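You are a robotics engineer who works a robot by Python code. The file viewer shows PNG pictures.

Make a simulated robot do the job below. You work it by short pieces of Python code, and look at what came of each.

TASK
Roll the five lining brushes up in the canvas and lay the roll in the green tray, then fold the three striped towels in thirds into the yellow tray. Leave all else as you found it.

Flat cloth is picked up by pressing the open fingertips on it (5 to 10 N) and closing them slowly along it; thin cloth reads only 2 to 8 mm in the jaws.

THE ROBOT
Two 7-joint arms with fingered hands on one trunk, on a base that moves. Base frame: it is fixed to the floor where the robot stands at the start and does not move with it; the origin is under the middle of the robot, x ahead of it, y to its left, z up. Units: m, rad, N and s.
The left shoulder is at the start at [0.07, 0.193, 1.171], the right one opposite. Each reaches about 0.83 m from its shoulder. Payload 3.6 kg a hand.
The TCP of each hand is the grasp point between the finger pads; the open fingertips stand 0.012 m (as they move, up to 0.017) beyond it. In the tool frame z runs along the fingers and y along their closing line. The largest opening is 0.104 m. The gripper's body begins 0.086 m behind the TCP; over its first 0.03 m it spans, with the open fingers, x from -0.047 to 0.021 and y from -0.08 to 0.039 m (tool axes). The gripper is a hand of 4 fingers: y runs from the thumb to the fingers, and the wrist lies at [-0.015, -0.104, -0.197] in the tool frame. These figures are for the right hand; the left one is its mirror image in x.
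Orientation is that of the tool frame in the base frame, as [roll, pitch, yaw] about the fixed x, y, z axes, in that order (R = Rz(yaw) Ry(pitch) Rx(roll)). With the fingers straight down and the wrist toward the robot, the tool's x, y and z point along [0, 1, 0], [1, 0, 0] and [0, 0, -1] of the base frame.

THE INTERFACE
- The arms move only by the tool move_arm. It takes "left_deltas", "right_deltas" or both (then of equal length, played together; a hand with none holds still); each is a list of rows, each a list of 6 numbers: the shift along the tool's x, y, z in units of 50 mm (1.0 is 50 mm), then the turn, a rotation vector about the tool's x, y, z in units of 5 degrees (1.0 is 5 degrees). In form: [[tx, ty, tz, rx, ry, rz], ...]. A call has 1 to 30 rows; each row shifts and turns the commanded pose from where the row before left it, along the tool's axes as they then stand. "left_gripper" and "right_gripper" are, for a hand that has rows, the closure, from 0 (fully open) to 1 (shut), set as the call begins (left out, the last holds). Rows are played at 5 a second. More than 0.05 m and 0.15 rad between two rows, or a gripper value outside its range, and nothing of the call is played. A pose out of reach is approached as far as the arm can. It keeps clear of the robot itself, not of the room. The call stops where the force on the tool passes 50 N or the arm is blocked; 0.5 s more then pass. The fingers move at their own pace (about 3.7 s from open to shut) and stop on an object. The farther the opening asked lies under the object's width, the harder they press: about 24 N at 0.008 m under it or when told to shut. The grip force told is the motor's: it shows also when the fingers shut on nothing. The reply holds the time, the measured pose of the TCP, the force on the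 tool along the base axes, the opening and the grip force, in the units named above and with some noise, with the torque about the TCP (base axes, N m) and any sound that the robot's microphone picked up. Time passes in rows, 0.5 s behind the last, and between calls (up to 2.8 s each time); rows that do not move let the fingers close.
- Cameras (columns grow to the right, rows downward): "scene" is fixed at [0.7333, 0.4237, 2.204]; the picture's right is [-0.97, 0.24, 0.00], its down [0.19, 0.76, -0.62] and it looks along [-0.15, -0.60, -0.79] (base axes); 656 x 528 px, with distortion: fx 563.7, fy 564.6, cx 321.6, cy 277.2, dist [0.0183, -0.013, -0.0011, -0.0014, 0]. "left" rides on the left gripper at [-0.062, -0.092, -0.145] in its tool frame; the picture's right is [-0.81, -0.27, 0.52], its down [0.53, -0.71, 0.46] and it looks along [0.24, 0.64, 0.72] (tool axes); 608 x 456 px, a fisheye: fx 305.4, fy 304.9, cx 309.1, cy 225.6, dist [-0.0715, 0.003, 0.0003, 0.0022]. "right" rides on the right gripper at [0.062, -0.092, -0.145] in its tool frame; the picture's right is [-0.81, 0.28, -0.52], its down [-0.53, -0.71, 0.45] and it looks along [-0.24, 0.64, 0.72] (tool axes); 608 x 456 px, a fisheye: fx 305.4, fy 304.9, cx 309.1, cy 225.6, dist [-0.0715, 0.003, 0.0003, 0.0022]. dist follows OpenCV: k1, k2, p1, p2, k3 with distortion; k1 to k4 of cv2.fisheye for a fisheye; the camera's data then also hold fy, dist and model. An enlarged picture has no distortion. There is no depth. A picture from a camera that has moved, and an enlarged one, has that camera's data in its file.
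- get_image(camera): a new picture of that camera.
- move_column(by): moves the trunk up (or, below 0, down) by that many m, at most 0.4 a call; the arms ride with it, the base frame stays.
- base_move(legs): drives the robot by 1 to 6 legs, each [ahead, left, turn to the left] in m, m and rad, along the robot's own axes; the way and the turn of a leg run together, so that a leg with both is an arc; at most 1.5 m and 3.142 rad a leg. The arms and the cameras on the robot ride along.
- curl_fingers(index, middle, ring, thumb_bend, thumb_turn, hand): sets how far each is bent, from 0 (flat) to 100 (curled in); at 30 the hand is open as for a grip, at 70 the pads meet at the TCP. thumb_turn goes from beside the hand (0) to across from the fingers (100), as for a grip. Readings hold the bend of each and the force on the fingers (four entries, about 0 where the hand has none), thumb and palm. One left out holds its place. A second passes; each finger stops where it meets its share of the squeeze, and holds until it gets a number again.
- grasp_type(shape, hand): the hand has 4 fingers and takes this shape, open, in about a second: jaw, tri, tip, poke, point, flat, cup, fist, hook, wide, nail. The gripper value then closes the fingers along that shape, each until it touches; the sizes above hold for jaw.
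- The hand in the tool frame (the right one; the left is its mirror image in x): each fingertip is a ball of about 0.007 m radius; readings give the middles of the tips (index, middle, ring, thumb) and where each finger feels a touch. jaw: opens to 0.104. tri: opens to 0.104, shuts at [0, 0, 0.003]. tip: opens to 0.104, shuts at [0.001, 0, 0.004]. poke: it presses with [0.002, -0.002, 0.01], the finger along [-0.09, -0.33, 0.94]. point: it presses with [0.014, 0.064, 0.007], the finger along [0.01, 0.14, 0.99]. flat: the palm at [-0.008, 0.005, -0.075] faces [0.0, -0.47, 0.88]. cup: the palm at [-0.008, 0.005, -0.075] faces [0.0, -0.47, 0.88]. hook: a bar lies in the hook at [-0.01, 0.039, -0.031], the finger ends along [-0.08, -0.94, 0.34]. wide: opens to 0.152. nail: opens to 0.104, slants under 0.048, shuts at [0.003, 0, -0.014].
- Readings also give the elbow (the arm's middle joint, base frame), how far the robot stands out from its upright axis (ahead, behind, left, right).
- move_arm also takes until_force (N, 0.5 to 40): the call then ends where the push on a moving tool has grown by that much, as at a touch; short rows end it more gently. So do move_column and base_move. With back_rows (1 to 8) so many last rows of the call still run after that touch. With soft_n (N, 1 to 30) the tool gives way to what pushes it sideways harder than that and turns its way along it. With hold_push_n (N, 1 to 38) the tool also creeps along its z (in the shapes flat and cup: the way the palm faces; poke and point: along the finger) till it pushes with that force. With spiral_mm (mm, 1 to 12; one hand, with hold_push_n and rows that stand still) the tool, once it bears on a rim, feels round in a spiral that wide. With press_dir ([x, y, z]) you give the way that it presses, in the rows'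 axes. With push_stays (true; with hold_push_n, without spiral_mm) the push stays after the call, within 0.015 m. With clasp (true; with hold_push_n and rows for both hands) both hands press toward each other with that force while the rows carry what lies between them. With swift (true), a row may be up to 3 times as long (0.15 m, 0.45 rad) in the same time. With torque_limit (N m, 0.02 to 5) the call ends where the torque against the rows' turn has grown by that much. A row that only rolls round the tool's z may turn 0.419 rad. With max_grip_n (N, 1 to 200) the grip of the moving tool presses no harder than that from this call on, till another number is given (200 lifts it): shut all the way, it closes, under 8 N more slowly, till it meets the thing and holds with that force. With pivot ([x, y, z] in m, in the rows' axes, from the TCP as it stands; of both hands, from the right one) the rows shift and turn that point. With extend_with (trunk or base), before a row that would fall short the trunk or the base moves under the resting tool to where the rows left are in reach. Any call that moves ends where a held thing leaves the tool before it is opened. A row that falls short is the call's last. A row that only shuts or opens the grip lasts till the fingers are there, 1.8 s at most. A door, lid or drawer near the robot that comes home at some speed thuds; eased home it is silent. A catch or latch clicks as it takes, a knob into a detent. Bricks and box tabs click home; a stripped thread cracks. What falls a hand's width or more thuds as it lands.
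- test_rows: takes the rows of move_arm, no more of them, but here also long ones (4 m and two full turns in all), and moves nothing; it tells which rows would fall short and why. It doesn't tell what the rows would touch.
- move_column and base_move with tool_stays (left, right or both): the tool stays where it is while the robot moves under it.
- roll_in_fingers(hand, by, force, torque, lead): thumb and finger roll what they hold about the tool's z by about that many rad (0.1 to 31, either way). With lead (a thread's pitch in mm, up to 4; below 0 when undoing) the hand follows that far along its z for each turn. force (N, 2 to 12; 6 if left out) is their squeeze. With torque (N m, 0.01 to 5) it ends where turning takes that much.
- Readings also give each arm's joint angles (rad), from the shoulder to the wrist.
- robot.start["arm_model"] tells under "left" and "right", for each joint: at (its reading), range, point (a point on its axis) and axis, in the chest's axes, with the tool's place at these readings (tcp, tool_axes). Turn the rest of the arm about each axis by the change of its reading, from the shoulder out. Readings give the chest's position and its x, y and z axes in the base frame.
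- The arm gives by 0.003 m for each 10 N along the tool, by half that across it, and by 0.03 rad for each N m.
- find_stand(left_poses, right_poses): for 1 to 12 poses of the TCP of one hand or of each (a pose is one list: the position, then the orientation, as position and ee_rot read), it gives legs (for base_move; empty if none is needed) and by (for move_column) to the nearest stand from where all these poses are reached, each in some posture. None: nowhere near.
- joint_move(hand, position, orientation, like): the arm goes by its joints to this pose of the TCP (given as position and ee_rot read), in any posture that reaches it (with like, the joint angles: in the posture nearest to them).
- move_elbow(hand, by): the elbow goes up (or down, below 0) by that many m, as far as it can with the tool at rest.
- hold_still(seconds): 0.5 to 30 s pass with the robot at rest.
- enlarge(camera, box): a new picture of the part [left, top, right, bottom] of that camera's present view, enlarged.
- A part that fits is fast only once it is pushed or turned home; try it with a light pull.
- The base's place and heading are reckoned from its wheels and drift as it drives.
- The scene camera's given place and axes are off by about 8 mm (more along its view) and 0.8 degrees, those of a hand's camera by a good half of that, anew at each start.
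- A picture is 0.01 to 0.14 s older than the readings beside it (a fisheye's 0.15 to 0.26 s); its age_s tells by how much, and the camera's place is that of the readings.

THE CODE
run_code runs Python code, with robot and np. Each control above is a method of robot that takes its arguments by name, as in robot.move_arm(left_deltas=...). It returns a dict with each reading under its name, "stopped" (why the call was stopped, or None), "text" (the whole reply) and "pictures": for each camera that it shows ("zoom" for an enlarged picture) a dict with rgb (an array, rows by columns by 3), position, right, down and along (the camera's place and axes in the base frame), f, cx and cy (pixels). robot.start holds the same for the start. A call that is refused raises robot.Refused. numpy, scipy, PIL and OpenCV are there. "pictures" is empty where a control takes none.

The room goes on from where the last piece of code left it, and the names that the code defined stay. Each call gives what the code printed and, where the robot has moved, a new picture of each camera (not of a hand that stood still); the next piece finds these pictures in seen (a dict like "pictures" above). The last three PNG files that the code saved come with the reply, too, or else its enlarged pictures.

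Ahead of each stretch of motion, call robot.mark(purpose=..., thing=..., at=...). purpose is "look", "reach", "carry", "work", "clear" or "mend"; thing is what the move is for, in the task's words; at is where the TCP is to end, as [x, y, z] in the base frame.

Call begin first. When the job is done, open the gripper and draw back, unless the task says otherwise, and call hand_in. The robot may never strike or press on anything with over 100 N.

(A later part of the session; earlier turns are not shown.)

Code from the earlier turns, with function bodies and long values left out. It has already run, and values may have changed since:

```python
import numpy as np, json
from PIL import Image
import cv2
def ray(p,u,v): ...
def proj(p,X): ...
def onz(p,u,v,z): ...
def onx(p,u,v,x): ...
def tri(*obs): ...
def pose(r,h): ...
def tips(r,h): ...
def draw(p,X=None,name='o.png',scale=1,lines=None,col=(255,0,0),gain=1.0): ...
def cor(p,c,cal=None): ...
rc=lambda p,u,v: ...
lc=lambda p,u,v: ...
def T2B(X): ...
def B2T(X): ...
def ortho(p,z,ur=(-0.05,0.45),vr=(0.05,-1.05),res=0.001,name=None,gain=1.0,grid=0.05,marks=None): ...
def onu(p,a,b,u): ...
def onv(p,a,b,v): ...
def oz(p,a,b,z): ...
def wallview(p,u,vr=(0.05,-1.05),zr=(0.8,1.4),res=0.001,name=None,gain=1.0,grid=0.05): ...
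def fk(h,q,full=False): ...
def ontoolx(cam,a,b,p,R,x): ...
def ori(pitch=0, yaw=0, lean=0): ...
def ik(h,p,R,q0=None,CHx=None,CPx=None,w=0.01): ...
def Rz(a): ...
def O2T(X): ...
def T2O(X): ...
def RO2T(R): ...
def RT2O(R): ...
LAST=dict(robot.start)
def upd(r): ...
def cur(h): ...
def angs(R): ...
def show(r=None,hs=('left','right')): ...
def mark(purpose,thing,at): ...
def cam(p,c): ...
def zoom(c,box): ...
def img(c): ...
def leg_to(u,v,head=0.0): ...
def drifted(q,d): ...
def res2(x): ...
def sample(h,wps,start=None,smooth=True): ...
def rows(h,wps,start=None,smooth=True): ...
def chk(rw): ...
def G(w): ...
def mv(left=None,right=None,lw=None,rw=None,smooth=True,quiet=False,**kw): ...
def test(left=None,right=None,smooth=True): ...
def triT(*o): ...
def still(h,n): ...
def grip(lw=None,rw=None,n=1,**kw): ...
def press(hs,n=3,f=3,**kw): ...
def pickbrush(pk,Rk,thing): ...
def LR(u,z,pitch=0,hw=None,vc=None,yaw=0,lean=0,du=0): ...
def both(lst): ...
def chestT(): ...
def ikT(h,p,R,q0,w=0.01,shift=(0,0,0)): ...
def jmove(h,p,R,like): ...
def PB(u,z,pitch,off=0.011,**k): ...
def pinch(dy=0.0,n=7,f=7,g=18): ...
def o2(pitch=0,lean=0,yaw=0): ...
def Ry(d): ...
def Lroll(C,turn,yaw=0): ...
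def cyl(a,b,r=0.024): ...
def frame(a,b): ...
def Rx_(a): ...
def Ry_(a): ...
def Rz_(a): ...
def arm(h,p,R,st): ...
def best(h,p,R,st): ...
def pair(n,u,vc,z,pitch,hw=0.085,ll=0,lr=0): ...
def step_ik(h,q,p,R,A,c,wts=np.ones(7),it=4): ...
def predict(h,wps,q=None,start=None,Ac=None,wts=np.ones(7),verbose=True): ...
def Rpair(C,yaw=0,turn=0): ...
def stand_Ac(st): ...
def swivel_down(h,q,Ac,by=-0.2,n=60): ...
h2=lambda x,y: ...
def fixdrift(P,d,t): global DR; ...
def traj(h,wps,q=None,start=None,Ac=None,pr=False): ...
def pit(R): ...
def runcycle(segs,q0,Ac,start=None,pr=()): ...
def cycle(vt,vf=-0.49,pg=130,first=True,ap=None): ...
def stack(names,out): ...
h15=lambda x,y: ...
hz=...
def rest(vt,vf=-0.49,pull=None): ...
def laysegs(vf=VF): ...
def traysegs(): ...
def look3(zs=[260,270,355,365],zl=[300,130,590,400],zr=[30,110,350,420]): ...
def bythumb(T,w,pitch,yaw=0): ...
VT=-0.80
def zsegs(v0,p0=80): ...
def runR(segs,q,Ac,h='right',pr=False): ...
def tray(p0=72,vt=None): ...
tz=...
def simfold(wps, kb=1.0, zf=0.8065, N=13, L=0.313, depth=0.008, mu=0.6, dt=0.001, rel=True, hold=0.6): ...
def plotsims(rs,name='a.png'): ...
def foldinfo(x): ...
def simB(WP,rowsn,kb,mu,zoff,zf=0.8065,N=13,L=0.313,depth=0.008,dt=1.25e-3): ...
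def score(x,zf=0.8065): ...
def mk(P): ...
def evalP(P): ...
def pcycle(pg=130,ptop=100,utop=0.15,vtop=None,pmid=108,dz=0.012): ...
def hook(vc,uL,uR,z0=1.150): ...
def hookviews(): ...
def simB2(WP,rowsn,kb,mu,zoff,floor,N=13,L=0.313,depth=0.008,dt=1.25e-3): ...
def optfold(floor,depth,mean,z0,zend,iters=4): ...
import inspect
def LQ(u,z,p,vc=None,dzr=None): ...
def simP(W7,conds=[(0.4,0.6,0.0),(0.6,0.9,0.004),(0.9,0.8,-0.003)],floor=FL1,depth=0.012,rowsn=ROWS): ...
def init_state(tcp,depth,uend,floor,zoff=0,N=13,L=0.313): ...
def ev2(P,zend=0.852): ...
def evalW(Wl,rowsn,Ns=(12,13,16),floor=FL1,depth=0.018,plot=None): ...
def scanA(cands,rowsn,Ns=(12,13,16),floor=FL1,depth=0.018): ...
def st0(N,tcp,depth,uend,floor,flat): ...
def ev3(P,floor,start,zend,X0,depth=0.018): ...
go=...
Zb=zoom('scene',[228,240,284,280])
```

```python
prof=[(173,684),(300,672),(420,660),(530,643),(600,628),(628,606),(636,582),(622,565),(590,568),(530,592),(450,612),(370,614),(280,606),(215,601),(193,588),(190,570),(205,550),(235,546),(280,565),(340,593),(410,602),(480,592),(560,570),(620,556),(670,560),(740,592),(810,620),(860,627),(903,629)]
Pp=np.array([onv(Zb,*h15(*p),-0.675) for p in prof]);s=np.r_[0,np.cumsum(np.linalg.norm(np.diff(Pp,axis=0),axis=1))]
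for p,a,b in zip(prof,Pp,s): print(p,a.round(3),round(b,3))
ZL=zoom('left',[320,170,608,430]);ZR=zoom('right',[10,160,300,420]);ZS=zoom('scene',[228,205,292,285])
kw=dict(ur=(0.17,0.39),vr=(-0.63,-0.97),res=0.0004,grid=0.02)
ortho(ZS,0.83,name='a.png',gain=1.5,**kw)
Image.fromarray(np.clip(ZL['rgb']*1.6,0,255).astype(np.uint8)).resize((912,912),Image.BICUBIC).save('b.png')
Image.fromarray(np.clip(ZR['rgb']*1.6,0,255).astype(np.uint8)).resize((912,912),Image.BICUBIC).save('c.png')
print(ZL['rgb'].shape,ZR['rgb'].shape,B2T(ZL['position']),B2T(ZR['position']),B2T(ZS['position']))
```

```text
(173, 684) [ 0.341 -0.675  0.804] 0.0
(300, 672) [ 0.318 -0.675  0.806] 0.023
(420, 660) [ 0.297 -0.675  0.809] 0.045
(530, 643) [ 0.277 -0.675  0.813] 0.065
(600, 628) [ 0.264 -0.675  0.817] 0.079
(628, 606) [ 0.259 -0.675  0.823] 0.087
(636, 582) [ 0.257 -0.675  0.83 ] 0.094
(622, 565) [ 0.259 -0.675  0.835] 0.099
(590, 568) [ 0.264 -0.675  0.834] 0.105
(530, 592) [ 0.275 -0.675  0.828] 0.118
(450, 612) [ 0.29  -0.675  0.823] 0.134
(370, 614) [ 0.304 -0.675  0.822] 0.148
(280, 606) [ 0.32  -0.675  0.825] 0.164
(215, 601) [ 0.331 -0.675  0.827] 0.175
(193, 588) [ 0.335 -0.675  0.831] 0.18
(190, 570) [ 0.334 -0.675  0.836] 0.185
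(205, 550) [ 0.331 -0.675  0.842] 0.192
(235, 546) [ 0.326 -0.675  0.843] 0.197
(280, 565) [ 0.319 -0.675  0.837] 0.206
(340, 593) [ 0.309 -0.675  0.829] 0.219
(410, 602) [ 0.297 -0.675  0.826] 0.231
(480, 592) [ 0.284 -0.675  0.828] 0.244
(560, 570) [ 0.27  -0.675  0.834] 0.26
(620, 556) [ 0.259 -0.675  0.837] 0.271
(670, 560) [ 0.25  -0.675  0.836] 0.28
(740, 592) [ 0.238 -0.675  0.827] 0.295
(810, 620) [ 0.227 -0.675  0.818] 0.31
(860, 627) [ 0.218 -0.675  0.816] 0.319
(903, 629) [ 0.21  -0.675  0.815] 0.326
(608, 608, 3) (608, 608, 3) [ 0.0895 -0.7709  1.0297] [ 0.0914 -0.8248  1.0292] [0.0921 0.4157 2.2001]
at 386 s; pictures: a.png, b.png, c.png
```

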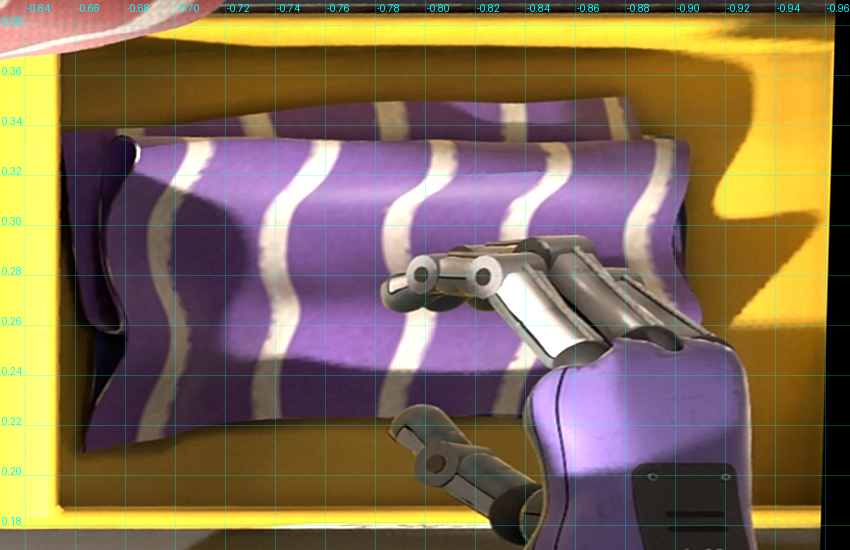

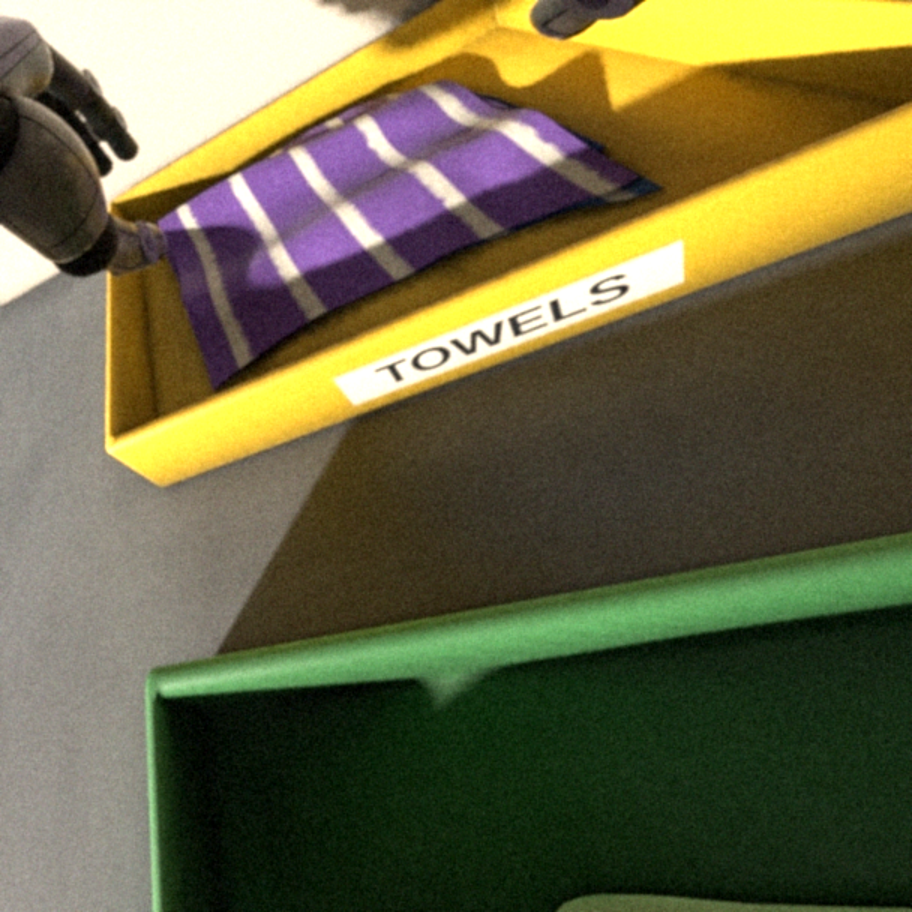

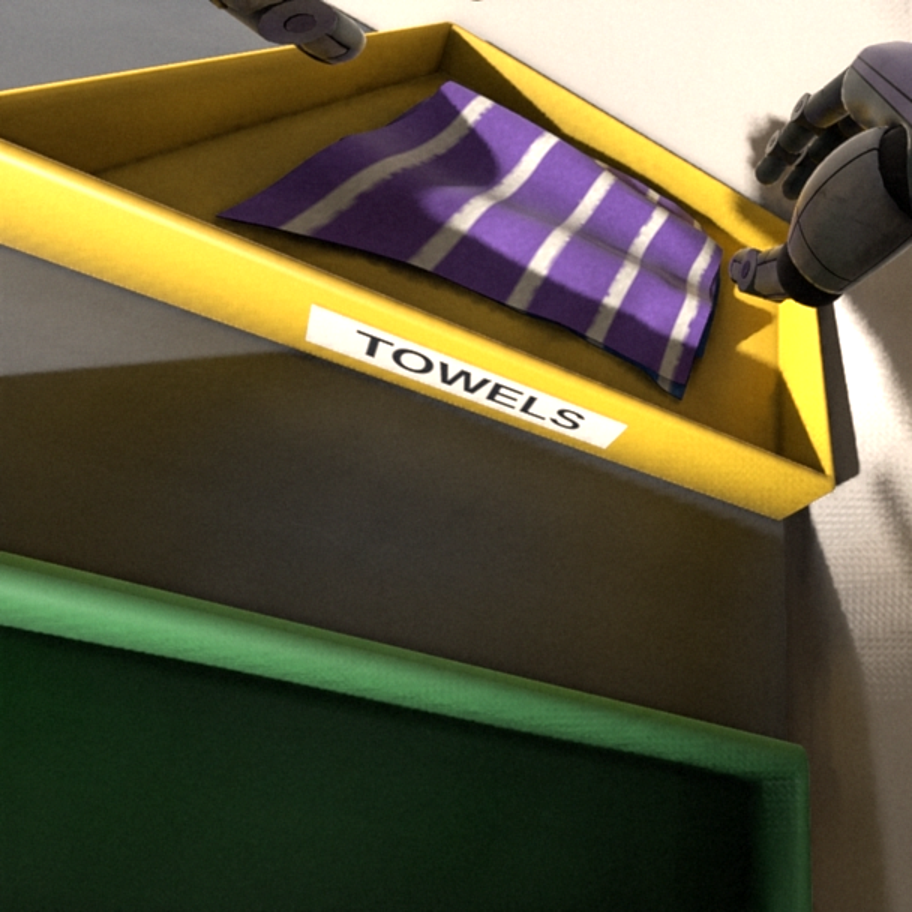

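```python
def oray(px,py,z=0.83,ur=0.39,vr=-0.63,res=0.0004): return proj(ZS,T2B(np.array([[ur-py*res,vr-px*res,z]])))[0]
sp=[(203,152),(327,152),(443,152),(557,155),(664,152)]
lp=[(185,207),(237,176),(297,150),(362,118),(430,86)];rp=[(485,100),(550,136),(608,175),(661,210),(708,240)]
for s_,l_,r_ in zip(sp,lp,rp):
    q=oray(*s_)
    try:
        print(triT((ZS,*q),(ZL,*h15(*l_))),triT((ZS,*q),(ZR,*h15(*r_))))
    except Exception as e: print(e)
print('hem')
for s_,l_,r_ in [((85,450),(215,388),(218,216)),((150,440),(243,364),(293,229)),((266,421),(317,317),(422,265)),((392,419),(400,276),(518,305))]:
    q=oray(*s_);print(triT((ZS,*q),(ZL,*h15(*l_))),triT((ZS,*q),(ZR,*h15(*r_))))
print('tray far-left rim',oz(ZR,*h15(451,24),0.85),oz(ZL,*h15(108,205),0.85), 'near-left',oz(ZL,*h15(107,447),0.85),'near-right',oz(ZR,*h15(833,483),0.85))
```

```text
(array([ 0.3289, -0.7063,  0.838 ]), [0.0016, 0.0016]) (array([ 0.3285, -0.7049,  0.8389]), [0.0011, 0.0011])
(array([ 0.3288, -0.755 ,  0.8393]), [0.0019, 0.0019]) (array([ 0.3282, -0.7534,  0.8398]), [0.001, 0.001])
(array([ 0.3288, -0.8043,  0.8342]), [0.0007, 0.0007]) (array([ 0.3286, -0.8032,  0.835 ]), [0.0004, 0.0004])
(array([ 0.3285, -0.8542,  0.8304]), [0.0013, 0.0013]) (array([ 0.3281, -0.8526,  0.8307]), [0.0004, 0.0004])
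(array([ 0.3308, -0.9038,  0.8237]), [0.0016, 0.0016]) (array([ 0.3303, -0.9007,  0.8253]), [0.0005, 0.0005])
hem
(array([ 0.213 , -0.6832,  0.8065]), [0.0011, 0.0011]) (array([ 0.2123, -0.6829,  0.8062]), [0.0002, 0.0002])
(array([ 0.2163, -0.7054,  0.8116]), [0.0008, 0.0008]) (array([ 0.2165, -0.7066,  0.81  ]), [0.0008, 0.0008])
(array([ 0.2244, -0.7544,  0.8096]), [0.0011, 0.0011]) (array([ 0.2252, -0.7561,  0.808 ]), [0.0017, 0.0017])
(array([ 0.2248, -0.8031,  0.8126]), [0.001, 0.001]) (array([ 0.2258, -0.8069,  0.8087]), [0.0017, 0.0017])
tray far-left rim [ 0.3752 -0.6421  0.85  ] [ 0.3751 -0.6364  0.85  ] near-left [ 0.1843 -0.6373  0.85  ] near-right [ 0.1833 -0.9943  0.85  ]
at 386 s; pictures: none, as the robot has not moved
```

```python
def samp(p,X):
    q=proj(p,T2B(X)).astype(np.float32);im=p['rgb'].astype(np.float32)
    return cv2.remap(im,q[:,0][None],q[:,1][None],cv2.INTER_LINEAR)[0]
def stripe_v(p,u,z,v0,w=0.024,ch=(1,2)):
    vs=np.arange(v0-w,v0+w,0.0004);c=samp(p,np.c_[np.full(len(vs),u),vs,np.full(len(vs),z)])
    s=c[:,ch[0]]/(c[:,ch[1]]+3);s=np.clip(s,0,1.3);m=(s>0.88)&(s<1.25)&(c[:,1]>25)
    from scipy.ndimage import label,binary_closing,binary_opening
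    m=binary_opening(binary_closing(m,iterations=2),iterations=4);lb,n=label(m)
    if n==0: return None
    best=min(range(1,n+1),key=lambda k:abs(vs[lb==k].mean()-v0));return vs[lb==best].mean()
def heights(ZS,ZH,v0s,us,z0=0.825,**k):
    out=[]
    for v0 in v0s:
        row=[]
        for u in us:
            z=z0;ok=True
            for it in range(4):
                a=stripe_v(ZS,u,z,v0,**k);b=stripe_v(ZH,u,z,v0,**k)
                if a is None or b is None: ok=False;break
                cs,ch_=B2T(ZS['position']),B2T(ZH['position']);ga=(cs[1]-a)/(cs[2]-z);gb=(ch_[1]-b)/(ch_[2]-z)
                z=np.clip(z+(b-a)/(ga-gb),0.8,0.87)
            row.append(z if ok else np.nan)
        print('%.3f'%v0,' '.join('%3.0f'%((z-0.8)*1000) for z in row));out.append(row)
    return np.array(out)
us=np.arange(0.23,0.335,0.008);print('     ',' '.join('%3.0f'%(u*1000) for u in us))
for ZH in(ZL,ZR): H_=heights(ZS,ZH,[-0.705,-0.753,-0.802,-0.85,-0.895],us);print()
Z=zoom('scene',[232,200,288,240]);Image.fromarray(np.clip(Z['rgb']*1.6,0,255).astype(np.uint8)).resize((984,790),Image.BICUBIC).save('a.png')
Z3=zoom('right',[170,230,300,340]);Image.fromarray(np.clip(Z3['rgb']*2.2,0,255).astype(np.uint8)).resize((912,912),Image.BICUBIC).save('b.png')
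Z4=zoom('left',[470,170,600,290]);Image.fromarray(np.clip(Z4['rgb']*2.0,0,255).astype(np.uint8)).resize((912,912),Image.BICUBIC).save('c.png')
```

```text
230 238 246 254 262 270 278 286 294 302 310 318 326 334
-0.705  13  17  21  23  22  20  17  15  15  16  20  28  36  38
-0.753   8   8  10  14  19  19  15  13  12  14  18  30  37 nan
-0.802   7  11  16  22  24  20  33  35  13  13  17  32  34 nan
-0.850   4   9  16  70  27   4   9  37  31  12  16  28  29   0
-0.895 nan nan nan  26   0   0   0   0   0   9  17  20  21 nan

-0.705  13  17  21  23  22  20  17  15  15  16  20  28  35  39
-0.753   7   8  10  14  18  19  15  12  12  14  18  29  36  20
-0.802   8  11  16  22  24  22  29  29  13  13  16  31  34 nan
-0.850   7  10  15  40  32  13  16  22  25  12  16  27  30   0
-0.895 nan nan nan  26   7   0   0   0  10  11  15  18  20 nan
at 386 s; pictures: a.png, b.png, c.png
```

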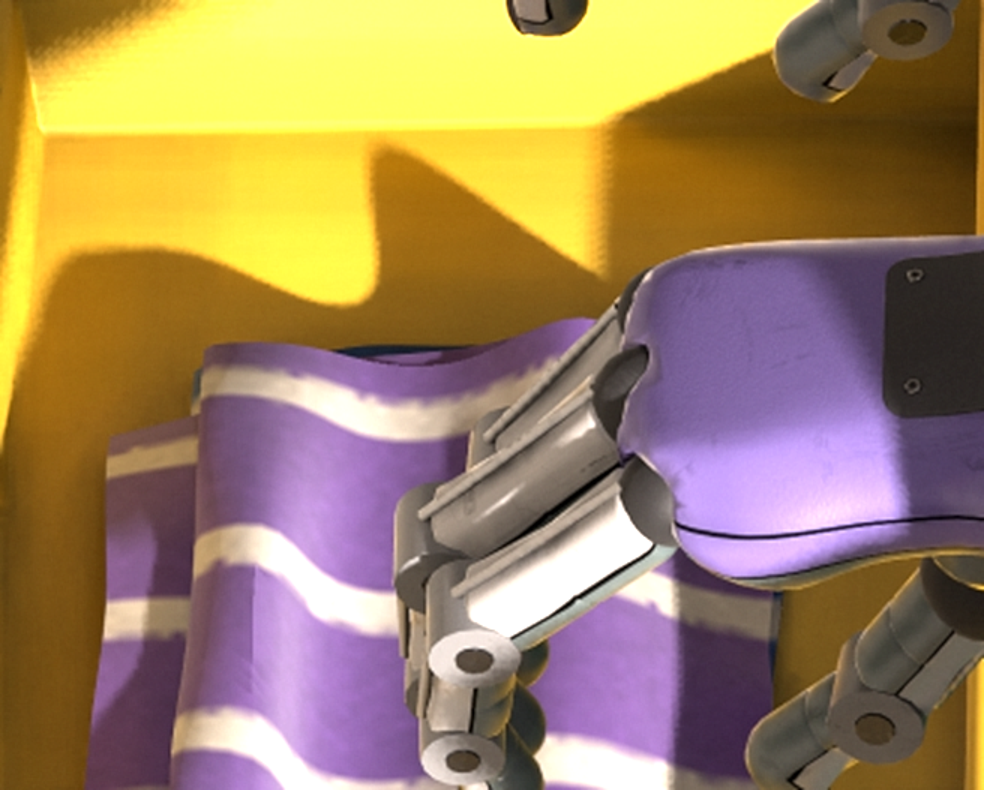

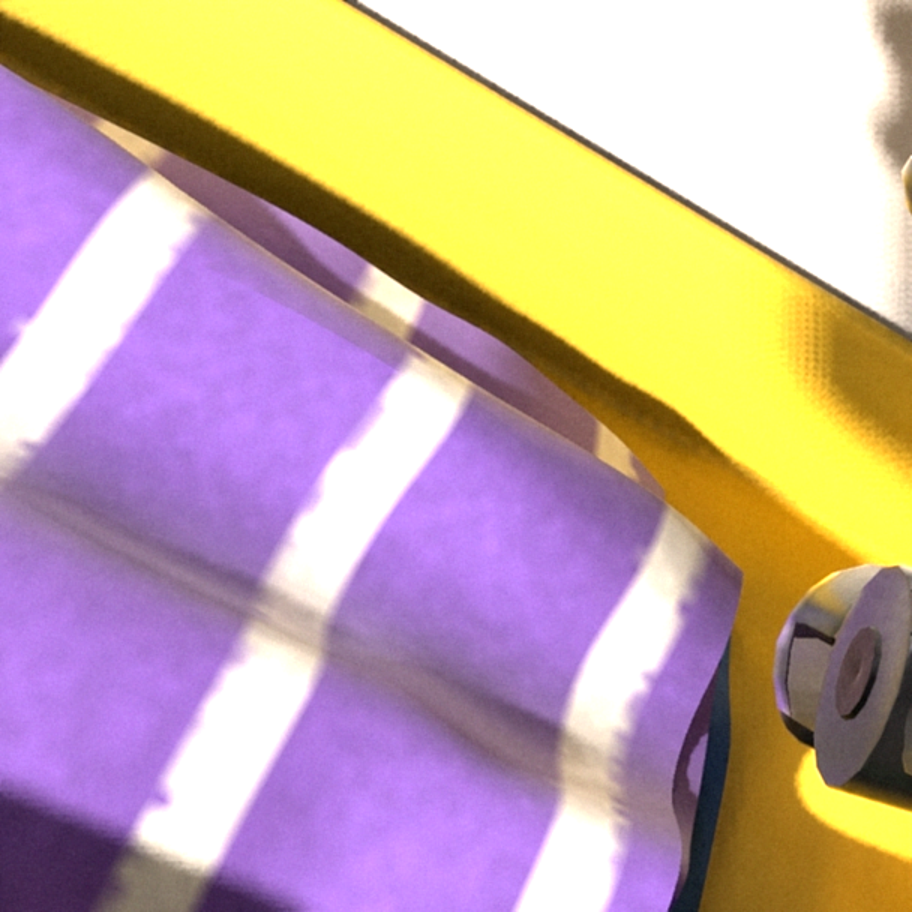

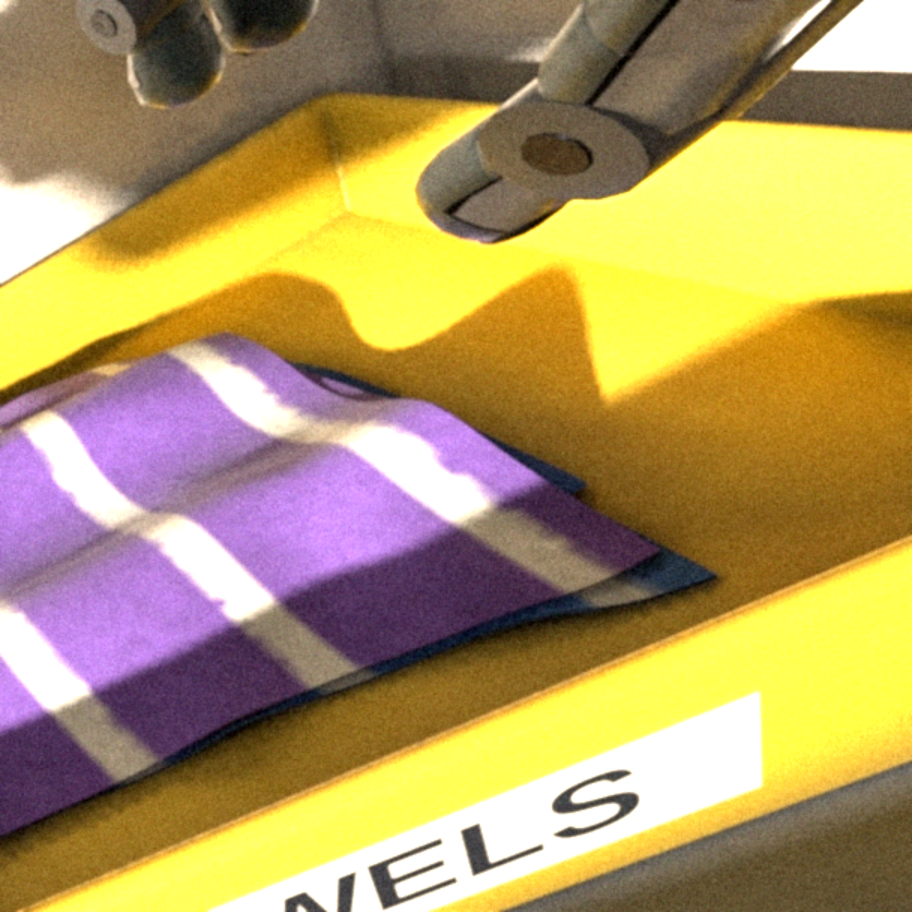

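```python
print([k for k in LAST.keys()])
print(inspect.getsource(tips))
for h in('left','right'):
    p,R=cur(h);T=np.array(tips(h)) if tips(h) is not None else None
    print(h,((T-p)@R).round(4))
for pt in(8,14,20):
    segs={'in':[(LR(0.315,0.875,pt+4,vc=-0.787),5),(LR(0.325,0.832,pt,vc=-0.787),4)],'p':[(LR(0.35,0.828,pt,vc=-0.787),4)]}
    print(pt);runcycle(segs,{h:LAST[h+'_joint angles'] for h in('left','right')},chestT())
```

```text
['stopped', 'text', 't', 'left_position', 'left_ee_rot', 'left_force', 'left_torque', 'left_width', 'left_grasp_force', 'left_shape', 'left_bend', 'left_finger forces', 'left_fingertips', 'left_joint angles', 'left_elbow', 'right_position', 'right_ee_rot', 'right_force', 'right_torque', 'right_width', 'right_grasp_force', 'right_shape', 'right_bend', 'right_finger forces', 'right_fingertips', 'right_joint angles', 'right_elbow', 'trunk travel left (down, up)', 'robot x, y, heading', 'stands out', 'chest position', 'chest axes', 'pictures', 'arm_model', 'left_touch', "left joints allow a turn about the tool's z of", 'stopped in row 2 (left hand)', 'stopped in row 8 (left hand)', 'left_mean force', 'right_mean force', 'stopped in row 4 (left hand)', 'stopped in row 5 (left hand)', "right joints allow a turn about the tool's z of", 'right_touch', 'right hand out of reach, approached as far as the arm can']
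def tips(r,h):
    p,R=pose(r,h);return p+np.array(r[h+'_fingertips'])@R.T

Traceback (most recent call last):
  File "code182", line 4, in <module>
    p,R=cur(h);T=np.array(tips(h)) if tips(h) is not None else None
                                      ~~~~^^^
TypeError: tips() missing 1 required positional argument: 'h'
at 386 s; pictures: none, as the robot has not moved
```

```python
for h in('left','right'): print(h,np.array(LAST[h+'_fingertips']).round(4).tolist())
for pt in(8,14,20):
    segs={'in':[(LR(0.315,0.875,pt+4,vc=-0.787),5),(LR(0.325,0.832,pt,vc=-0.787),4)],'p':[(LR(0.35,0.828,pt,vc=-0.787),4)]}
    print(pt);runcycle(segs,{h:LAST[h+'_joint angles'] for h in('left','right')},chestT())
```

```text
left [[-0.0053, 0.025, 0.0043], [0.0108, 0.0248, 0.0035], [0.0274, 0.0258, -0.0003], [0.0, -0.026, 0.0033]]
right [[0.0059, 0.0254, 0.0047], [-0.0114, 0.025, 0.0035], [-0.0271, 0.0268, 0.0001], [-0.0011, -0.026, 0.003]]
8
l in     [ 1.64 -0.12 -1.35  0.83  0.34 -1.15  1.26] el [ 0.03 -0.45  1.05] elv -0.45 elz 1.05 wrz 1.01 e 0.000 m 0.28 dq 0.11
l p      [ 1.67 -0.22 -1.33  0.55  0.38 -1.    1.18] el [ 0.02 -0.48  1.07] elv -0.48 elz 1.06 wrz 1.01 e 0.000 m 0.18 dq 0.09
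r in     [ 1.21  0.33 -0.23  1.15  0.47 -1.04 -0.08] el [-0.09 -0.85  0.97] elv -0.89 elz 0.93 wrz 1.01 e 0.000 m 0.73 dq 0.12
r p      [ 1.31  0.29 -0.24  0.96  0.48 -0.96 -0.14] el [-0.07 -0.84  0.99] elv -0.85 elz 0.97 wrz 1.01 e 0.000 m 0.69 dq 0.05
14
l in     [ 1.61 -0.08 -1.41  0.92  0.23 -1.16  1.38] el [ 0.03 -0.44  1.04] elv -0.44 elz 1.04 wrz 1.00 e 0.000 m 0.32 dq 0.09
l p      [ 1.64 -0.16 -1.39  0.7   0.25 -1.03  1.32] el [ 0.03 -0.46  1.05] elv -0.46 elz 1.05 wrz 0.99 e 0.000 m 0.24 dq 0.06
r in     [ 1.13  0.34 -0.19  1.23  0.47 -0.94 -0.09] el [-0.11 -0.85  0.95] elv -0.89 elz 0.93 wrz 1.00 e 0.000 m 0.73 dq 0.11
r p      [ 1.22  0.3  -0.21  1.06  0.48 -0.87 -0.14] el [-0.08 -0.85  0.97] elv -0.85 elz 0.96 wrz 0.99 e 0.000 m 0.70 dq 0.05
20
l in     [ 1.59 -0.06 -1.46  0.98  0.1  -1.17  1.48] el [ 0.03 -0.43  1.04] elv -0.43 elz 1.04 wrz 0.98 e 0.000 m 0.34 dq 0.09
l p      [ 1.61 -0.13 -1.45  0.79  0.12 -1.05  1.45] el [ 0.03 -0.45  1.04] elv -0.45 elz 1.04 wrz 0.98 e 0.000 m 0.27 dq 0.05
r in     [ 1.05  0.34 -0.17  1.29  0.48 -0.82 -0.1 ] el [-0.12 -0.85  0.94] elv -0.89 elz 0.92 wrz 0.98 e 0.000 m 0.72 dq 0.10
r p      [ 1.14  0.31 -0.19  1.13  0.49 -0.76 -0.15] el [-0.1  -0.85  0.95] elv -0.85 elz 0.94 wrz 0.98 e 0.000 m 0.71 dq 0.04
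at 386 s; pictures: none, as the robot has not moved
```

```python
print(triT((ZS,*oray(512,103)),(Z3,*h15(398,283))),triT((ZS,*oray(611,98)),(Z3,*h15(618,438))))
Rp=ori(14)
mark('mend','purple striped towel',[0.323,-0.783,0.832])
def RP(u,zl,zr,p=14): return (np.array([u,-0.698,zl]),ori(p)),(np.array([u,-0.868,zr]),ori(p))
go=both([(RP(0.305,0.885,0.882,17),5),(RP(0.324,0.852,0.849),3),(RP(0.324,0.834,0.829),3)])
if 'every row' in test(**go)['text']:
    r=mv(**go,lw=0.026,rw=0.026)
    Z=tz('a.png',box=[220,200,300,290],g=1.4);hz(g=2.0)
    for h in('left','right'):
        p,R=cur(h);print(h,(p+np.array(LAST[h+'_fingertips'])@R.T).round(3).tolist())
```

```text
(array([ 0.3505, -0.8411,  0.8247]), [0.0012, 0.0012]) (array([ 0.3543, -0.8898,  0.8157]), [0.0015, 0.0015])
L (11, 0.0217, 0.03)
R (11, 0.0224, 0.031)
every row is in reach
left fingertips at the last pose, as now bent (base frame): [[0.751, -0.716, 0.836], [0.754, -0.699, 0.836], [0.758, -0.682, 0.841], [0.704, -0.7, 0.825]]
right fingertips at the last pose, as now bent (base frame): [[0.721, -0.871, 0.831], [0.717, -0.887, 0.831], [0.714, -0.904, 0.835], [0.671, -0.867, 0.82]]
t 388.6 stopped None
  left [ 0.3248 -0.6972  0.8339] pitch/yaw/lean [14.2  0.3  0. ] w 0.024 gf 0.1 F [ 0.4 -0.5 -0.2] ff [0.1, 0.1, 0.1, 0.1, 0.0, 0.0]
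     q [1.639, -0.063, -1.459, 0.948, 0.262, -1.168, 1.412] elbow [ 0.04 -0.43  1.05]
  right [ 0.3246 -0.867   0.8296] pitch/yaw/lean [14.2  0.1  0.2] w 0.0268 gf 0.0 F [-0.2 -0.   0.7] ff [0.0, 0.1, 0.1, 0.1, 0.1, 0.0]
     q [1.117, 0.335, -0.199, 1.237, 0.469, -0.929, -0.082] elbow [-0.11 -0.85  0.95]
left [[0.346, -0.703, 0.835], [0.345, -0.686, 0.835], [0.345, -0.67, 0.839], [0.306, -0.697, 0.826]]
right [[0.345, -0.861, 0.83], [0.345, -0.878, 0.831], [0.346, -0.894, 0.834], [0.304, -0.867, 0.821]]
at 389 s; pictures: scene, right, left, a.png, b.png
```

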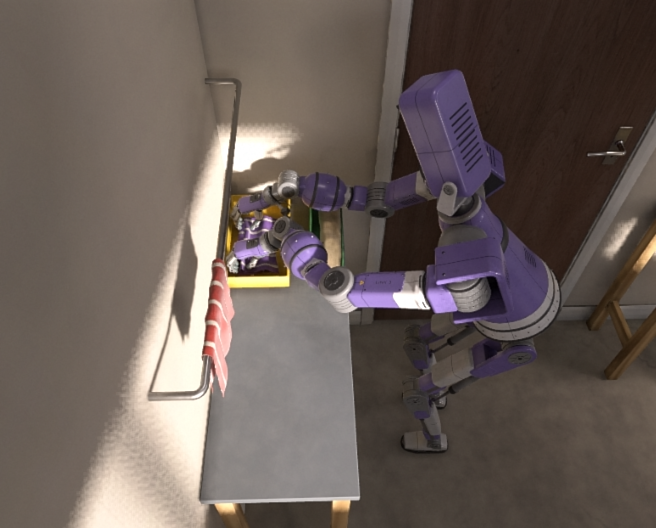

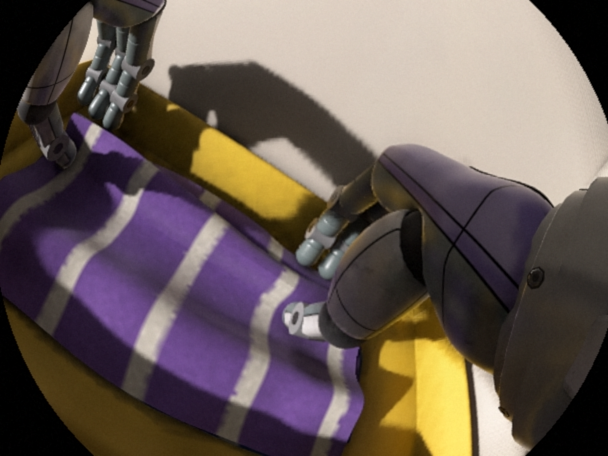

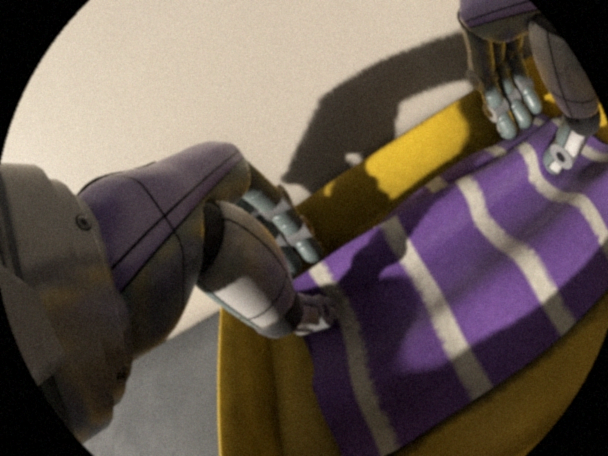

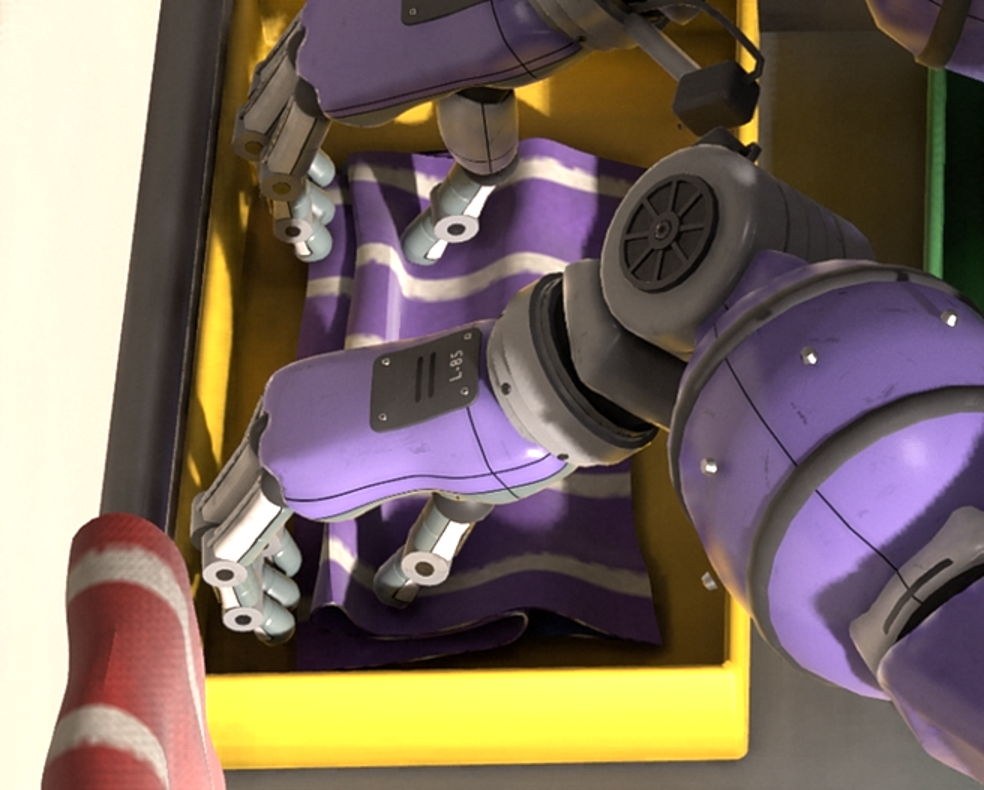

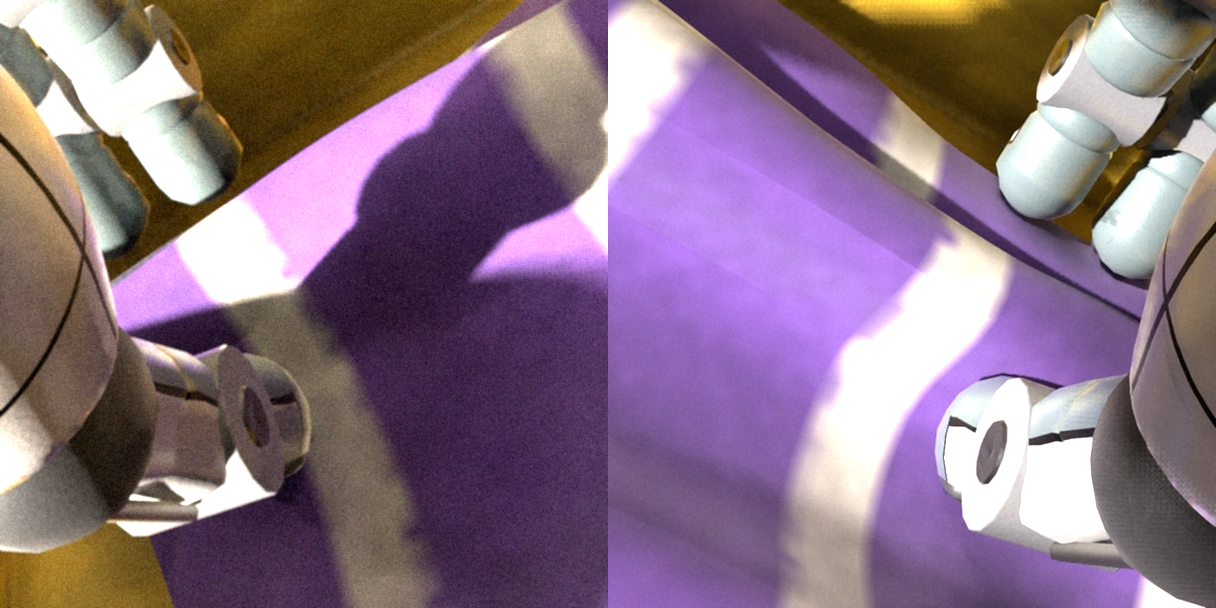

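```python
go=both([(RP(0.333,0.830,0.827),5),(RP(0.334,0.8305,0.8275),2)])
r=mv(**go,lw=0,rw=0,max_grip_n=10)
Z=tz('a.png',box=[220,200,300,290],g=1.4);hz(g=2.0)
for h in('left','right'):
    p,R=cur(h);print(h,(p+np.array(LAST[h+'_fingertips'])@R.T).round(3).tolist())
```

```text
t 390.6 stopped None
  left [ 0.3334 -0.6986  0.8313] pitch/yaw/lean [14.2 -0.2  0. ] w 0.0 gf 9.8 F [ 0.  -1.5 -0.1] ff [0.1, 0.0, 0.0, 0.0, 0.0, 0.0]
     q [1.641, -0.086, -1.452, 0.878, 0.269, -1.115, 1.388] elbow [ 0.03 -0.44  1.05]
  right [ 0.3338 -0.8684  0.8287] pitch/yaw/lean [14.3 -0.4  0.2] w 0.0 gf 10.1 F [-1.4  0.6  3.7] ff [0.1, 0.0, 0.0, 0.1, 0.1, 0.0]
     q [1.15, 0.321, -0.204, 1.176, 0.464, -0.906, -0.089] elbow [-0.1  -0.85  0.96]
left [[0.341, -0.705, 0.829], [0.338, -0.687, 0.827], [0.333, -0.671, 0.832], [0.329, -0.698, 0.825]]
right [[0.338, -0.862, 0.826], [0.336, -0.88, 0.824], [0.334, -0.897, 0.828], [0.325, -0.869, 0.822]]
at 391 s; pictures: scene, right, left, a.png, b.png
```

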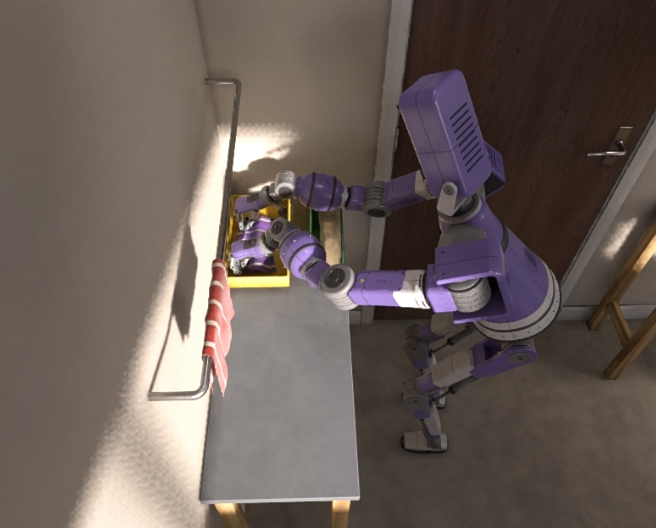

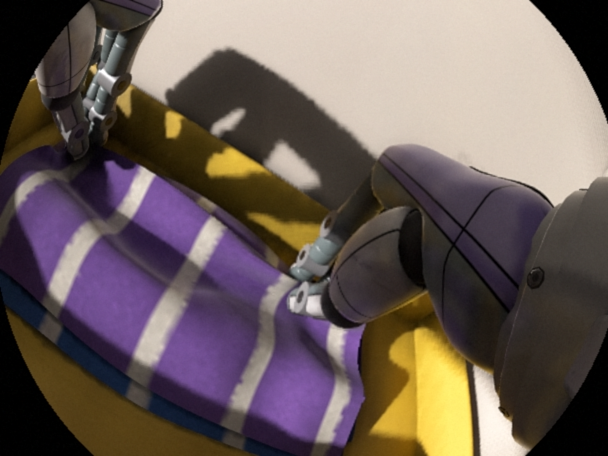

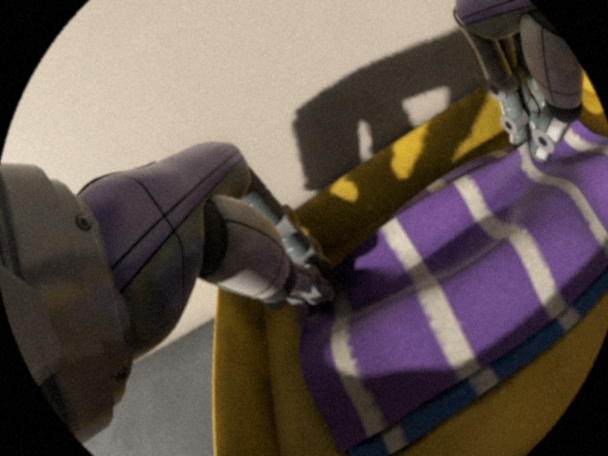

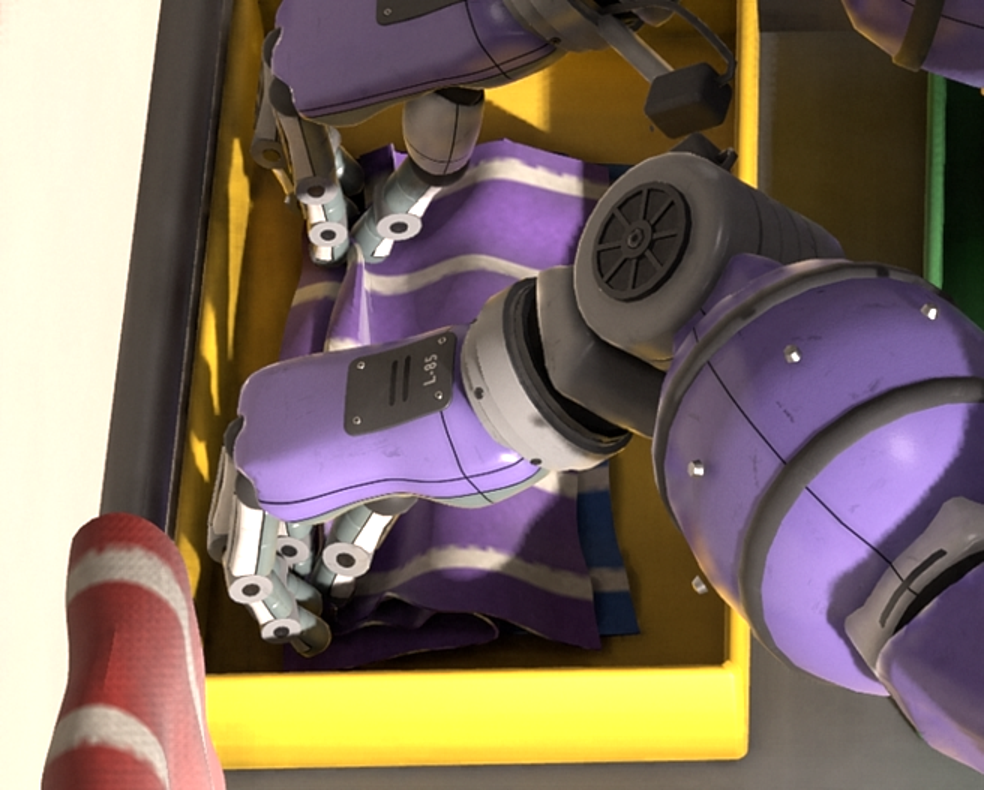

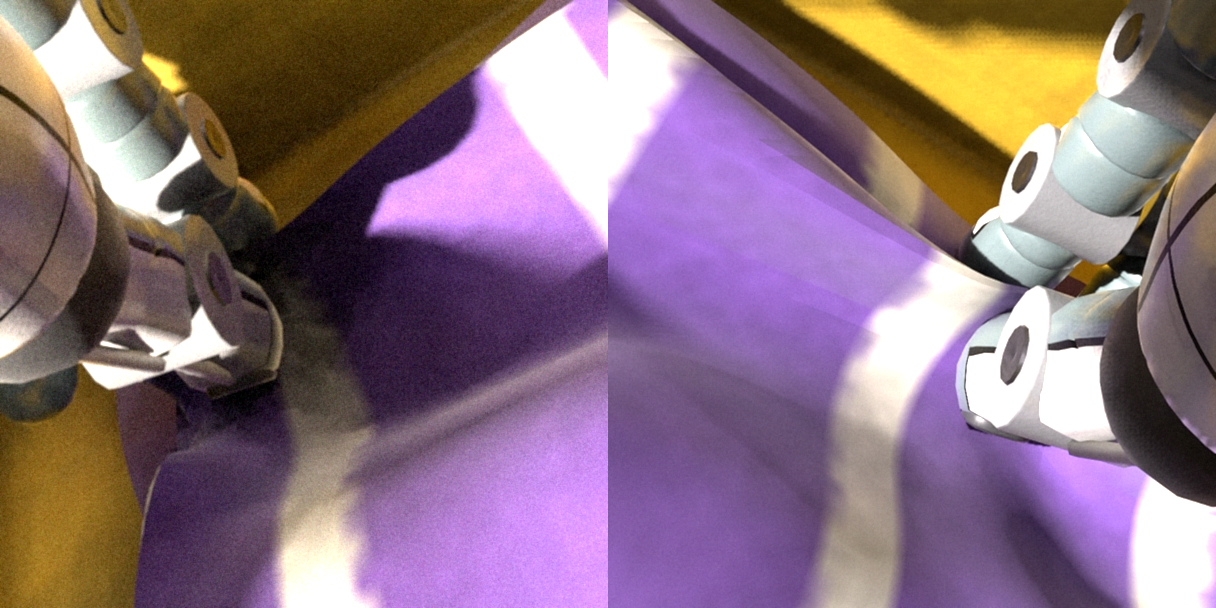

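```python
Zb=zoom('scene',[230,252,272,282]);Image.fromarray(np.clip(255*(Zb['rgb']/255.*2.2)**0.8,0,255).astype(np.uint8)).resize((984,790),Image.BICUBIC).save('a.png')
Zc=zoom('scene',[232,205,274,240]);Image.fromarray(np.clip(255*(Zc['rgb']/255.*1.8)**0.8,0,255).astype(np.uint8)).resize((984,790),Image.BICUBIC).save('b.png')
A1=zoom('left',[480,100,590,200]);A3=zoom('right',[30,105,140,205])
Image.fromarray(np.clip(255*(np.hstack([A3['rgb']*3.0,A1['rgb']*1.8])/255.)**0.8,0,255).astype(np.uint8)).save('c.png')
```

```text
at 391 s; pictures: a.png, b.png, c.png
```

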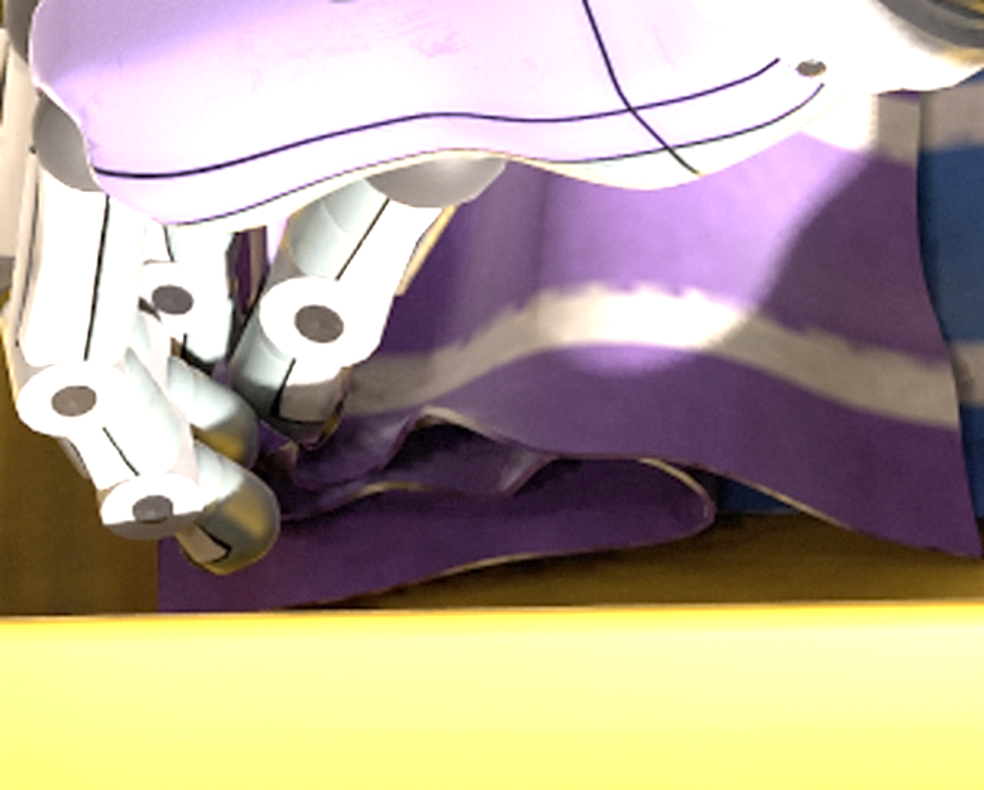

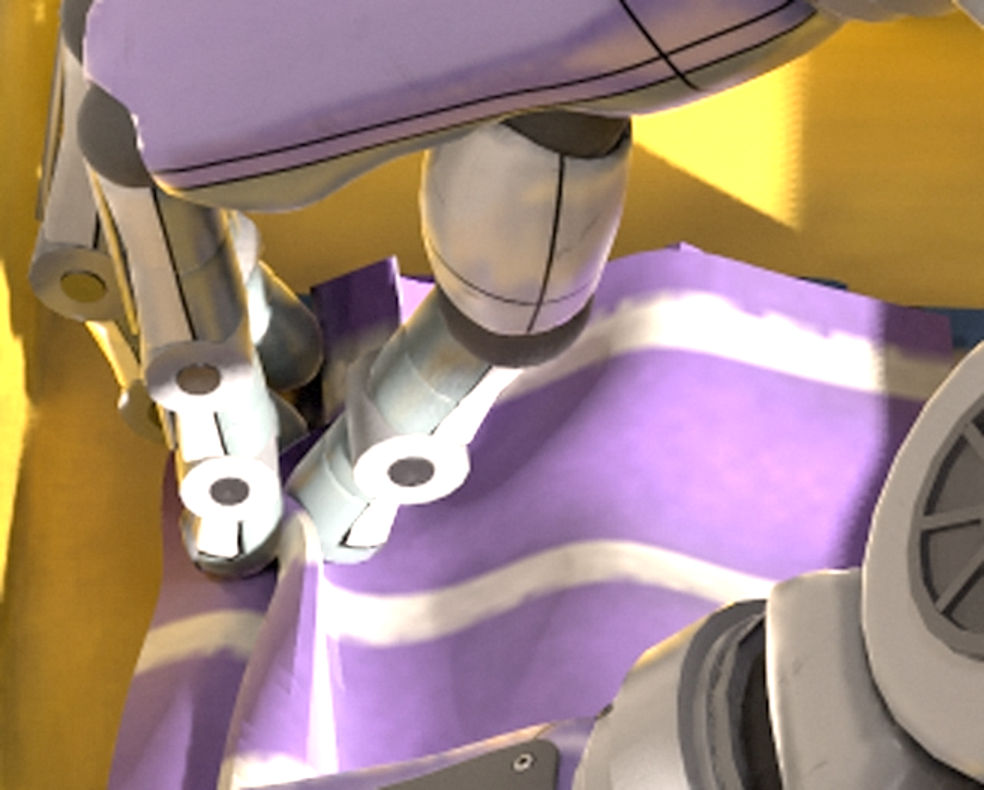

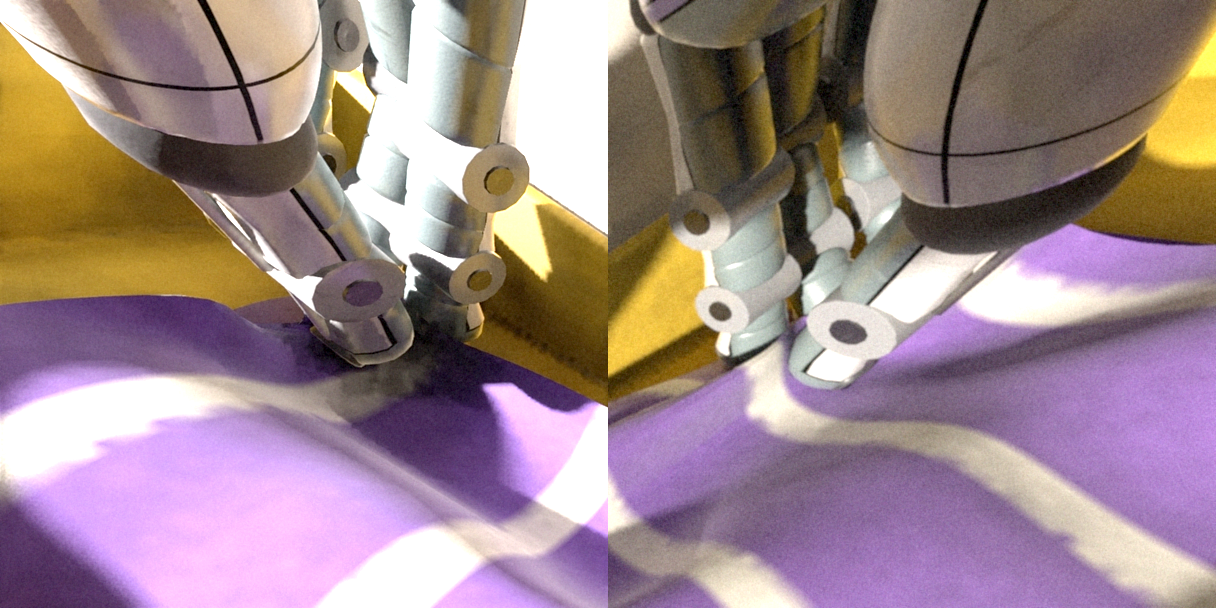

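```python
r=mv(**both([(RP(0.347,0.834,0.833),4)]))
Zb=zoom('scene',[228,252,276,282]);Image.fromarray(np.clip(255*(Zb['rgb']/255.*2.2)**0.8,0,255).astype(np.uint8)).resize((984,790),Image.BICUBIC).save('b.png')
Z=tz('a.png',box=[220,200,300,290],g=1.4)
```

```text
t 391.9 stopped None
  left [ 0.3475 -0.6977  0.833 ] pitch/yaw/lean [13.6 -0.2  0. ] w 0.0 gf 9.5 F [-0.3 -1.3 -0.5] ff [0.0, 0.1, 0.0, 0.0, 0.0, 0.0]
     q [1.656, -0.124, -1.433, 0.768, 0.295, -1.056, 1.339] elbow [ 0.03 -0.45  1.06]
  right [ 0.3473 -0.8677  0.8315] pitch/yaw/lean [13.8  0.1 -0.1] w 0.0 gf 10.7 F [-0.8  0.9  0.6] ff [0.0, 0.0, 0.0, 0.0, 0.0, 0.1]
     q [1.21, 0.304, -0.218, 1.093, 0.469, -0.89, -0.115] elbow [-0.09 -0.85  0.97]
at 392 s; pictures: scene, right, left, b.png, a.png
```

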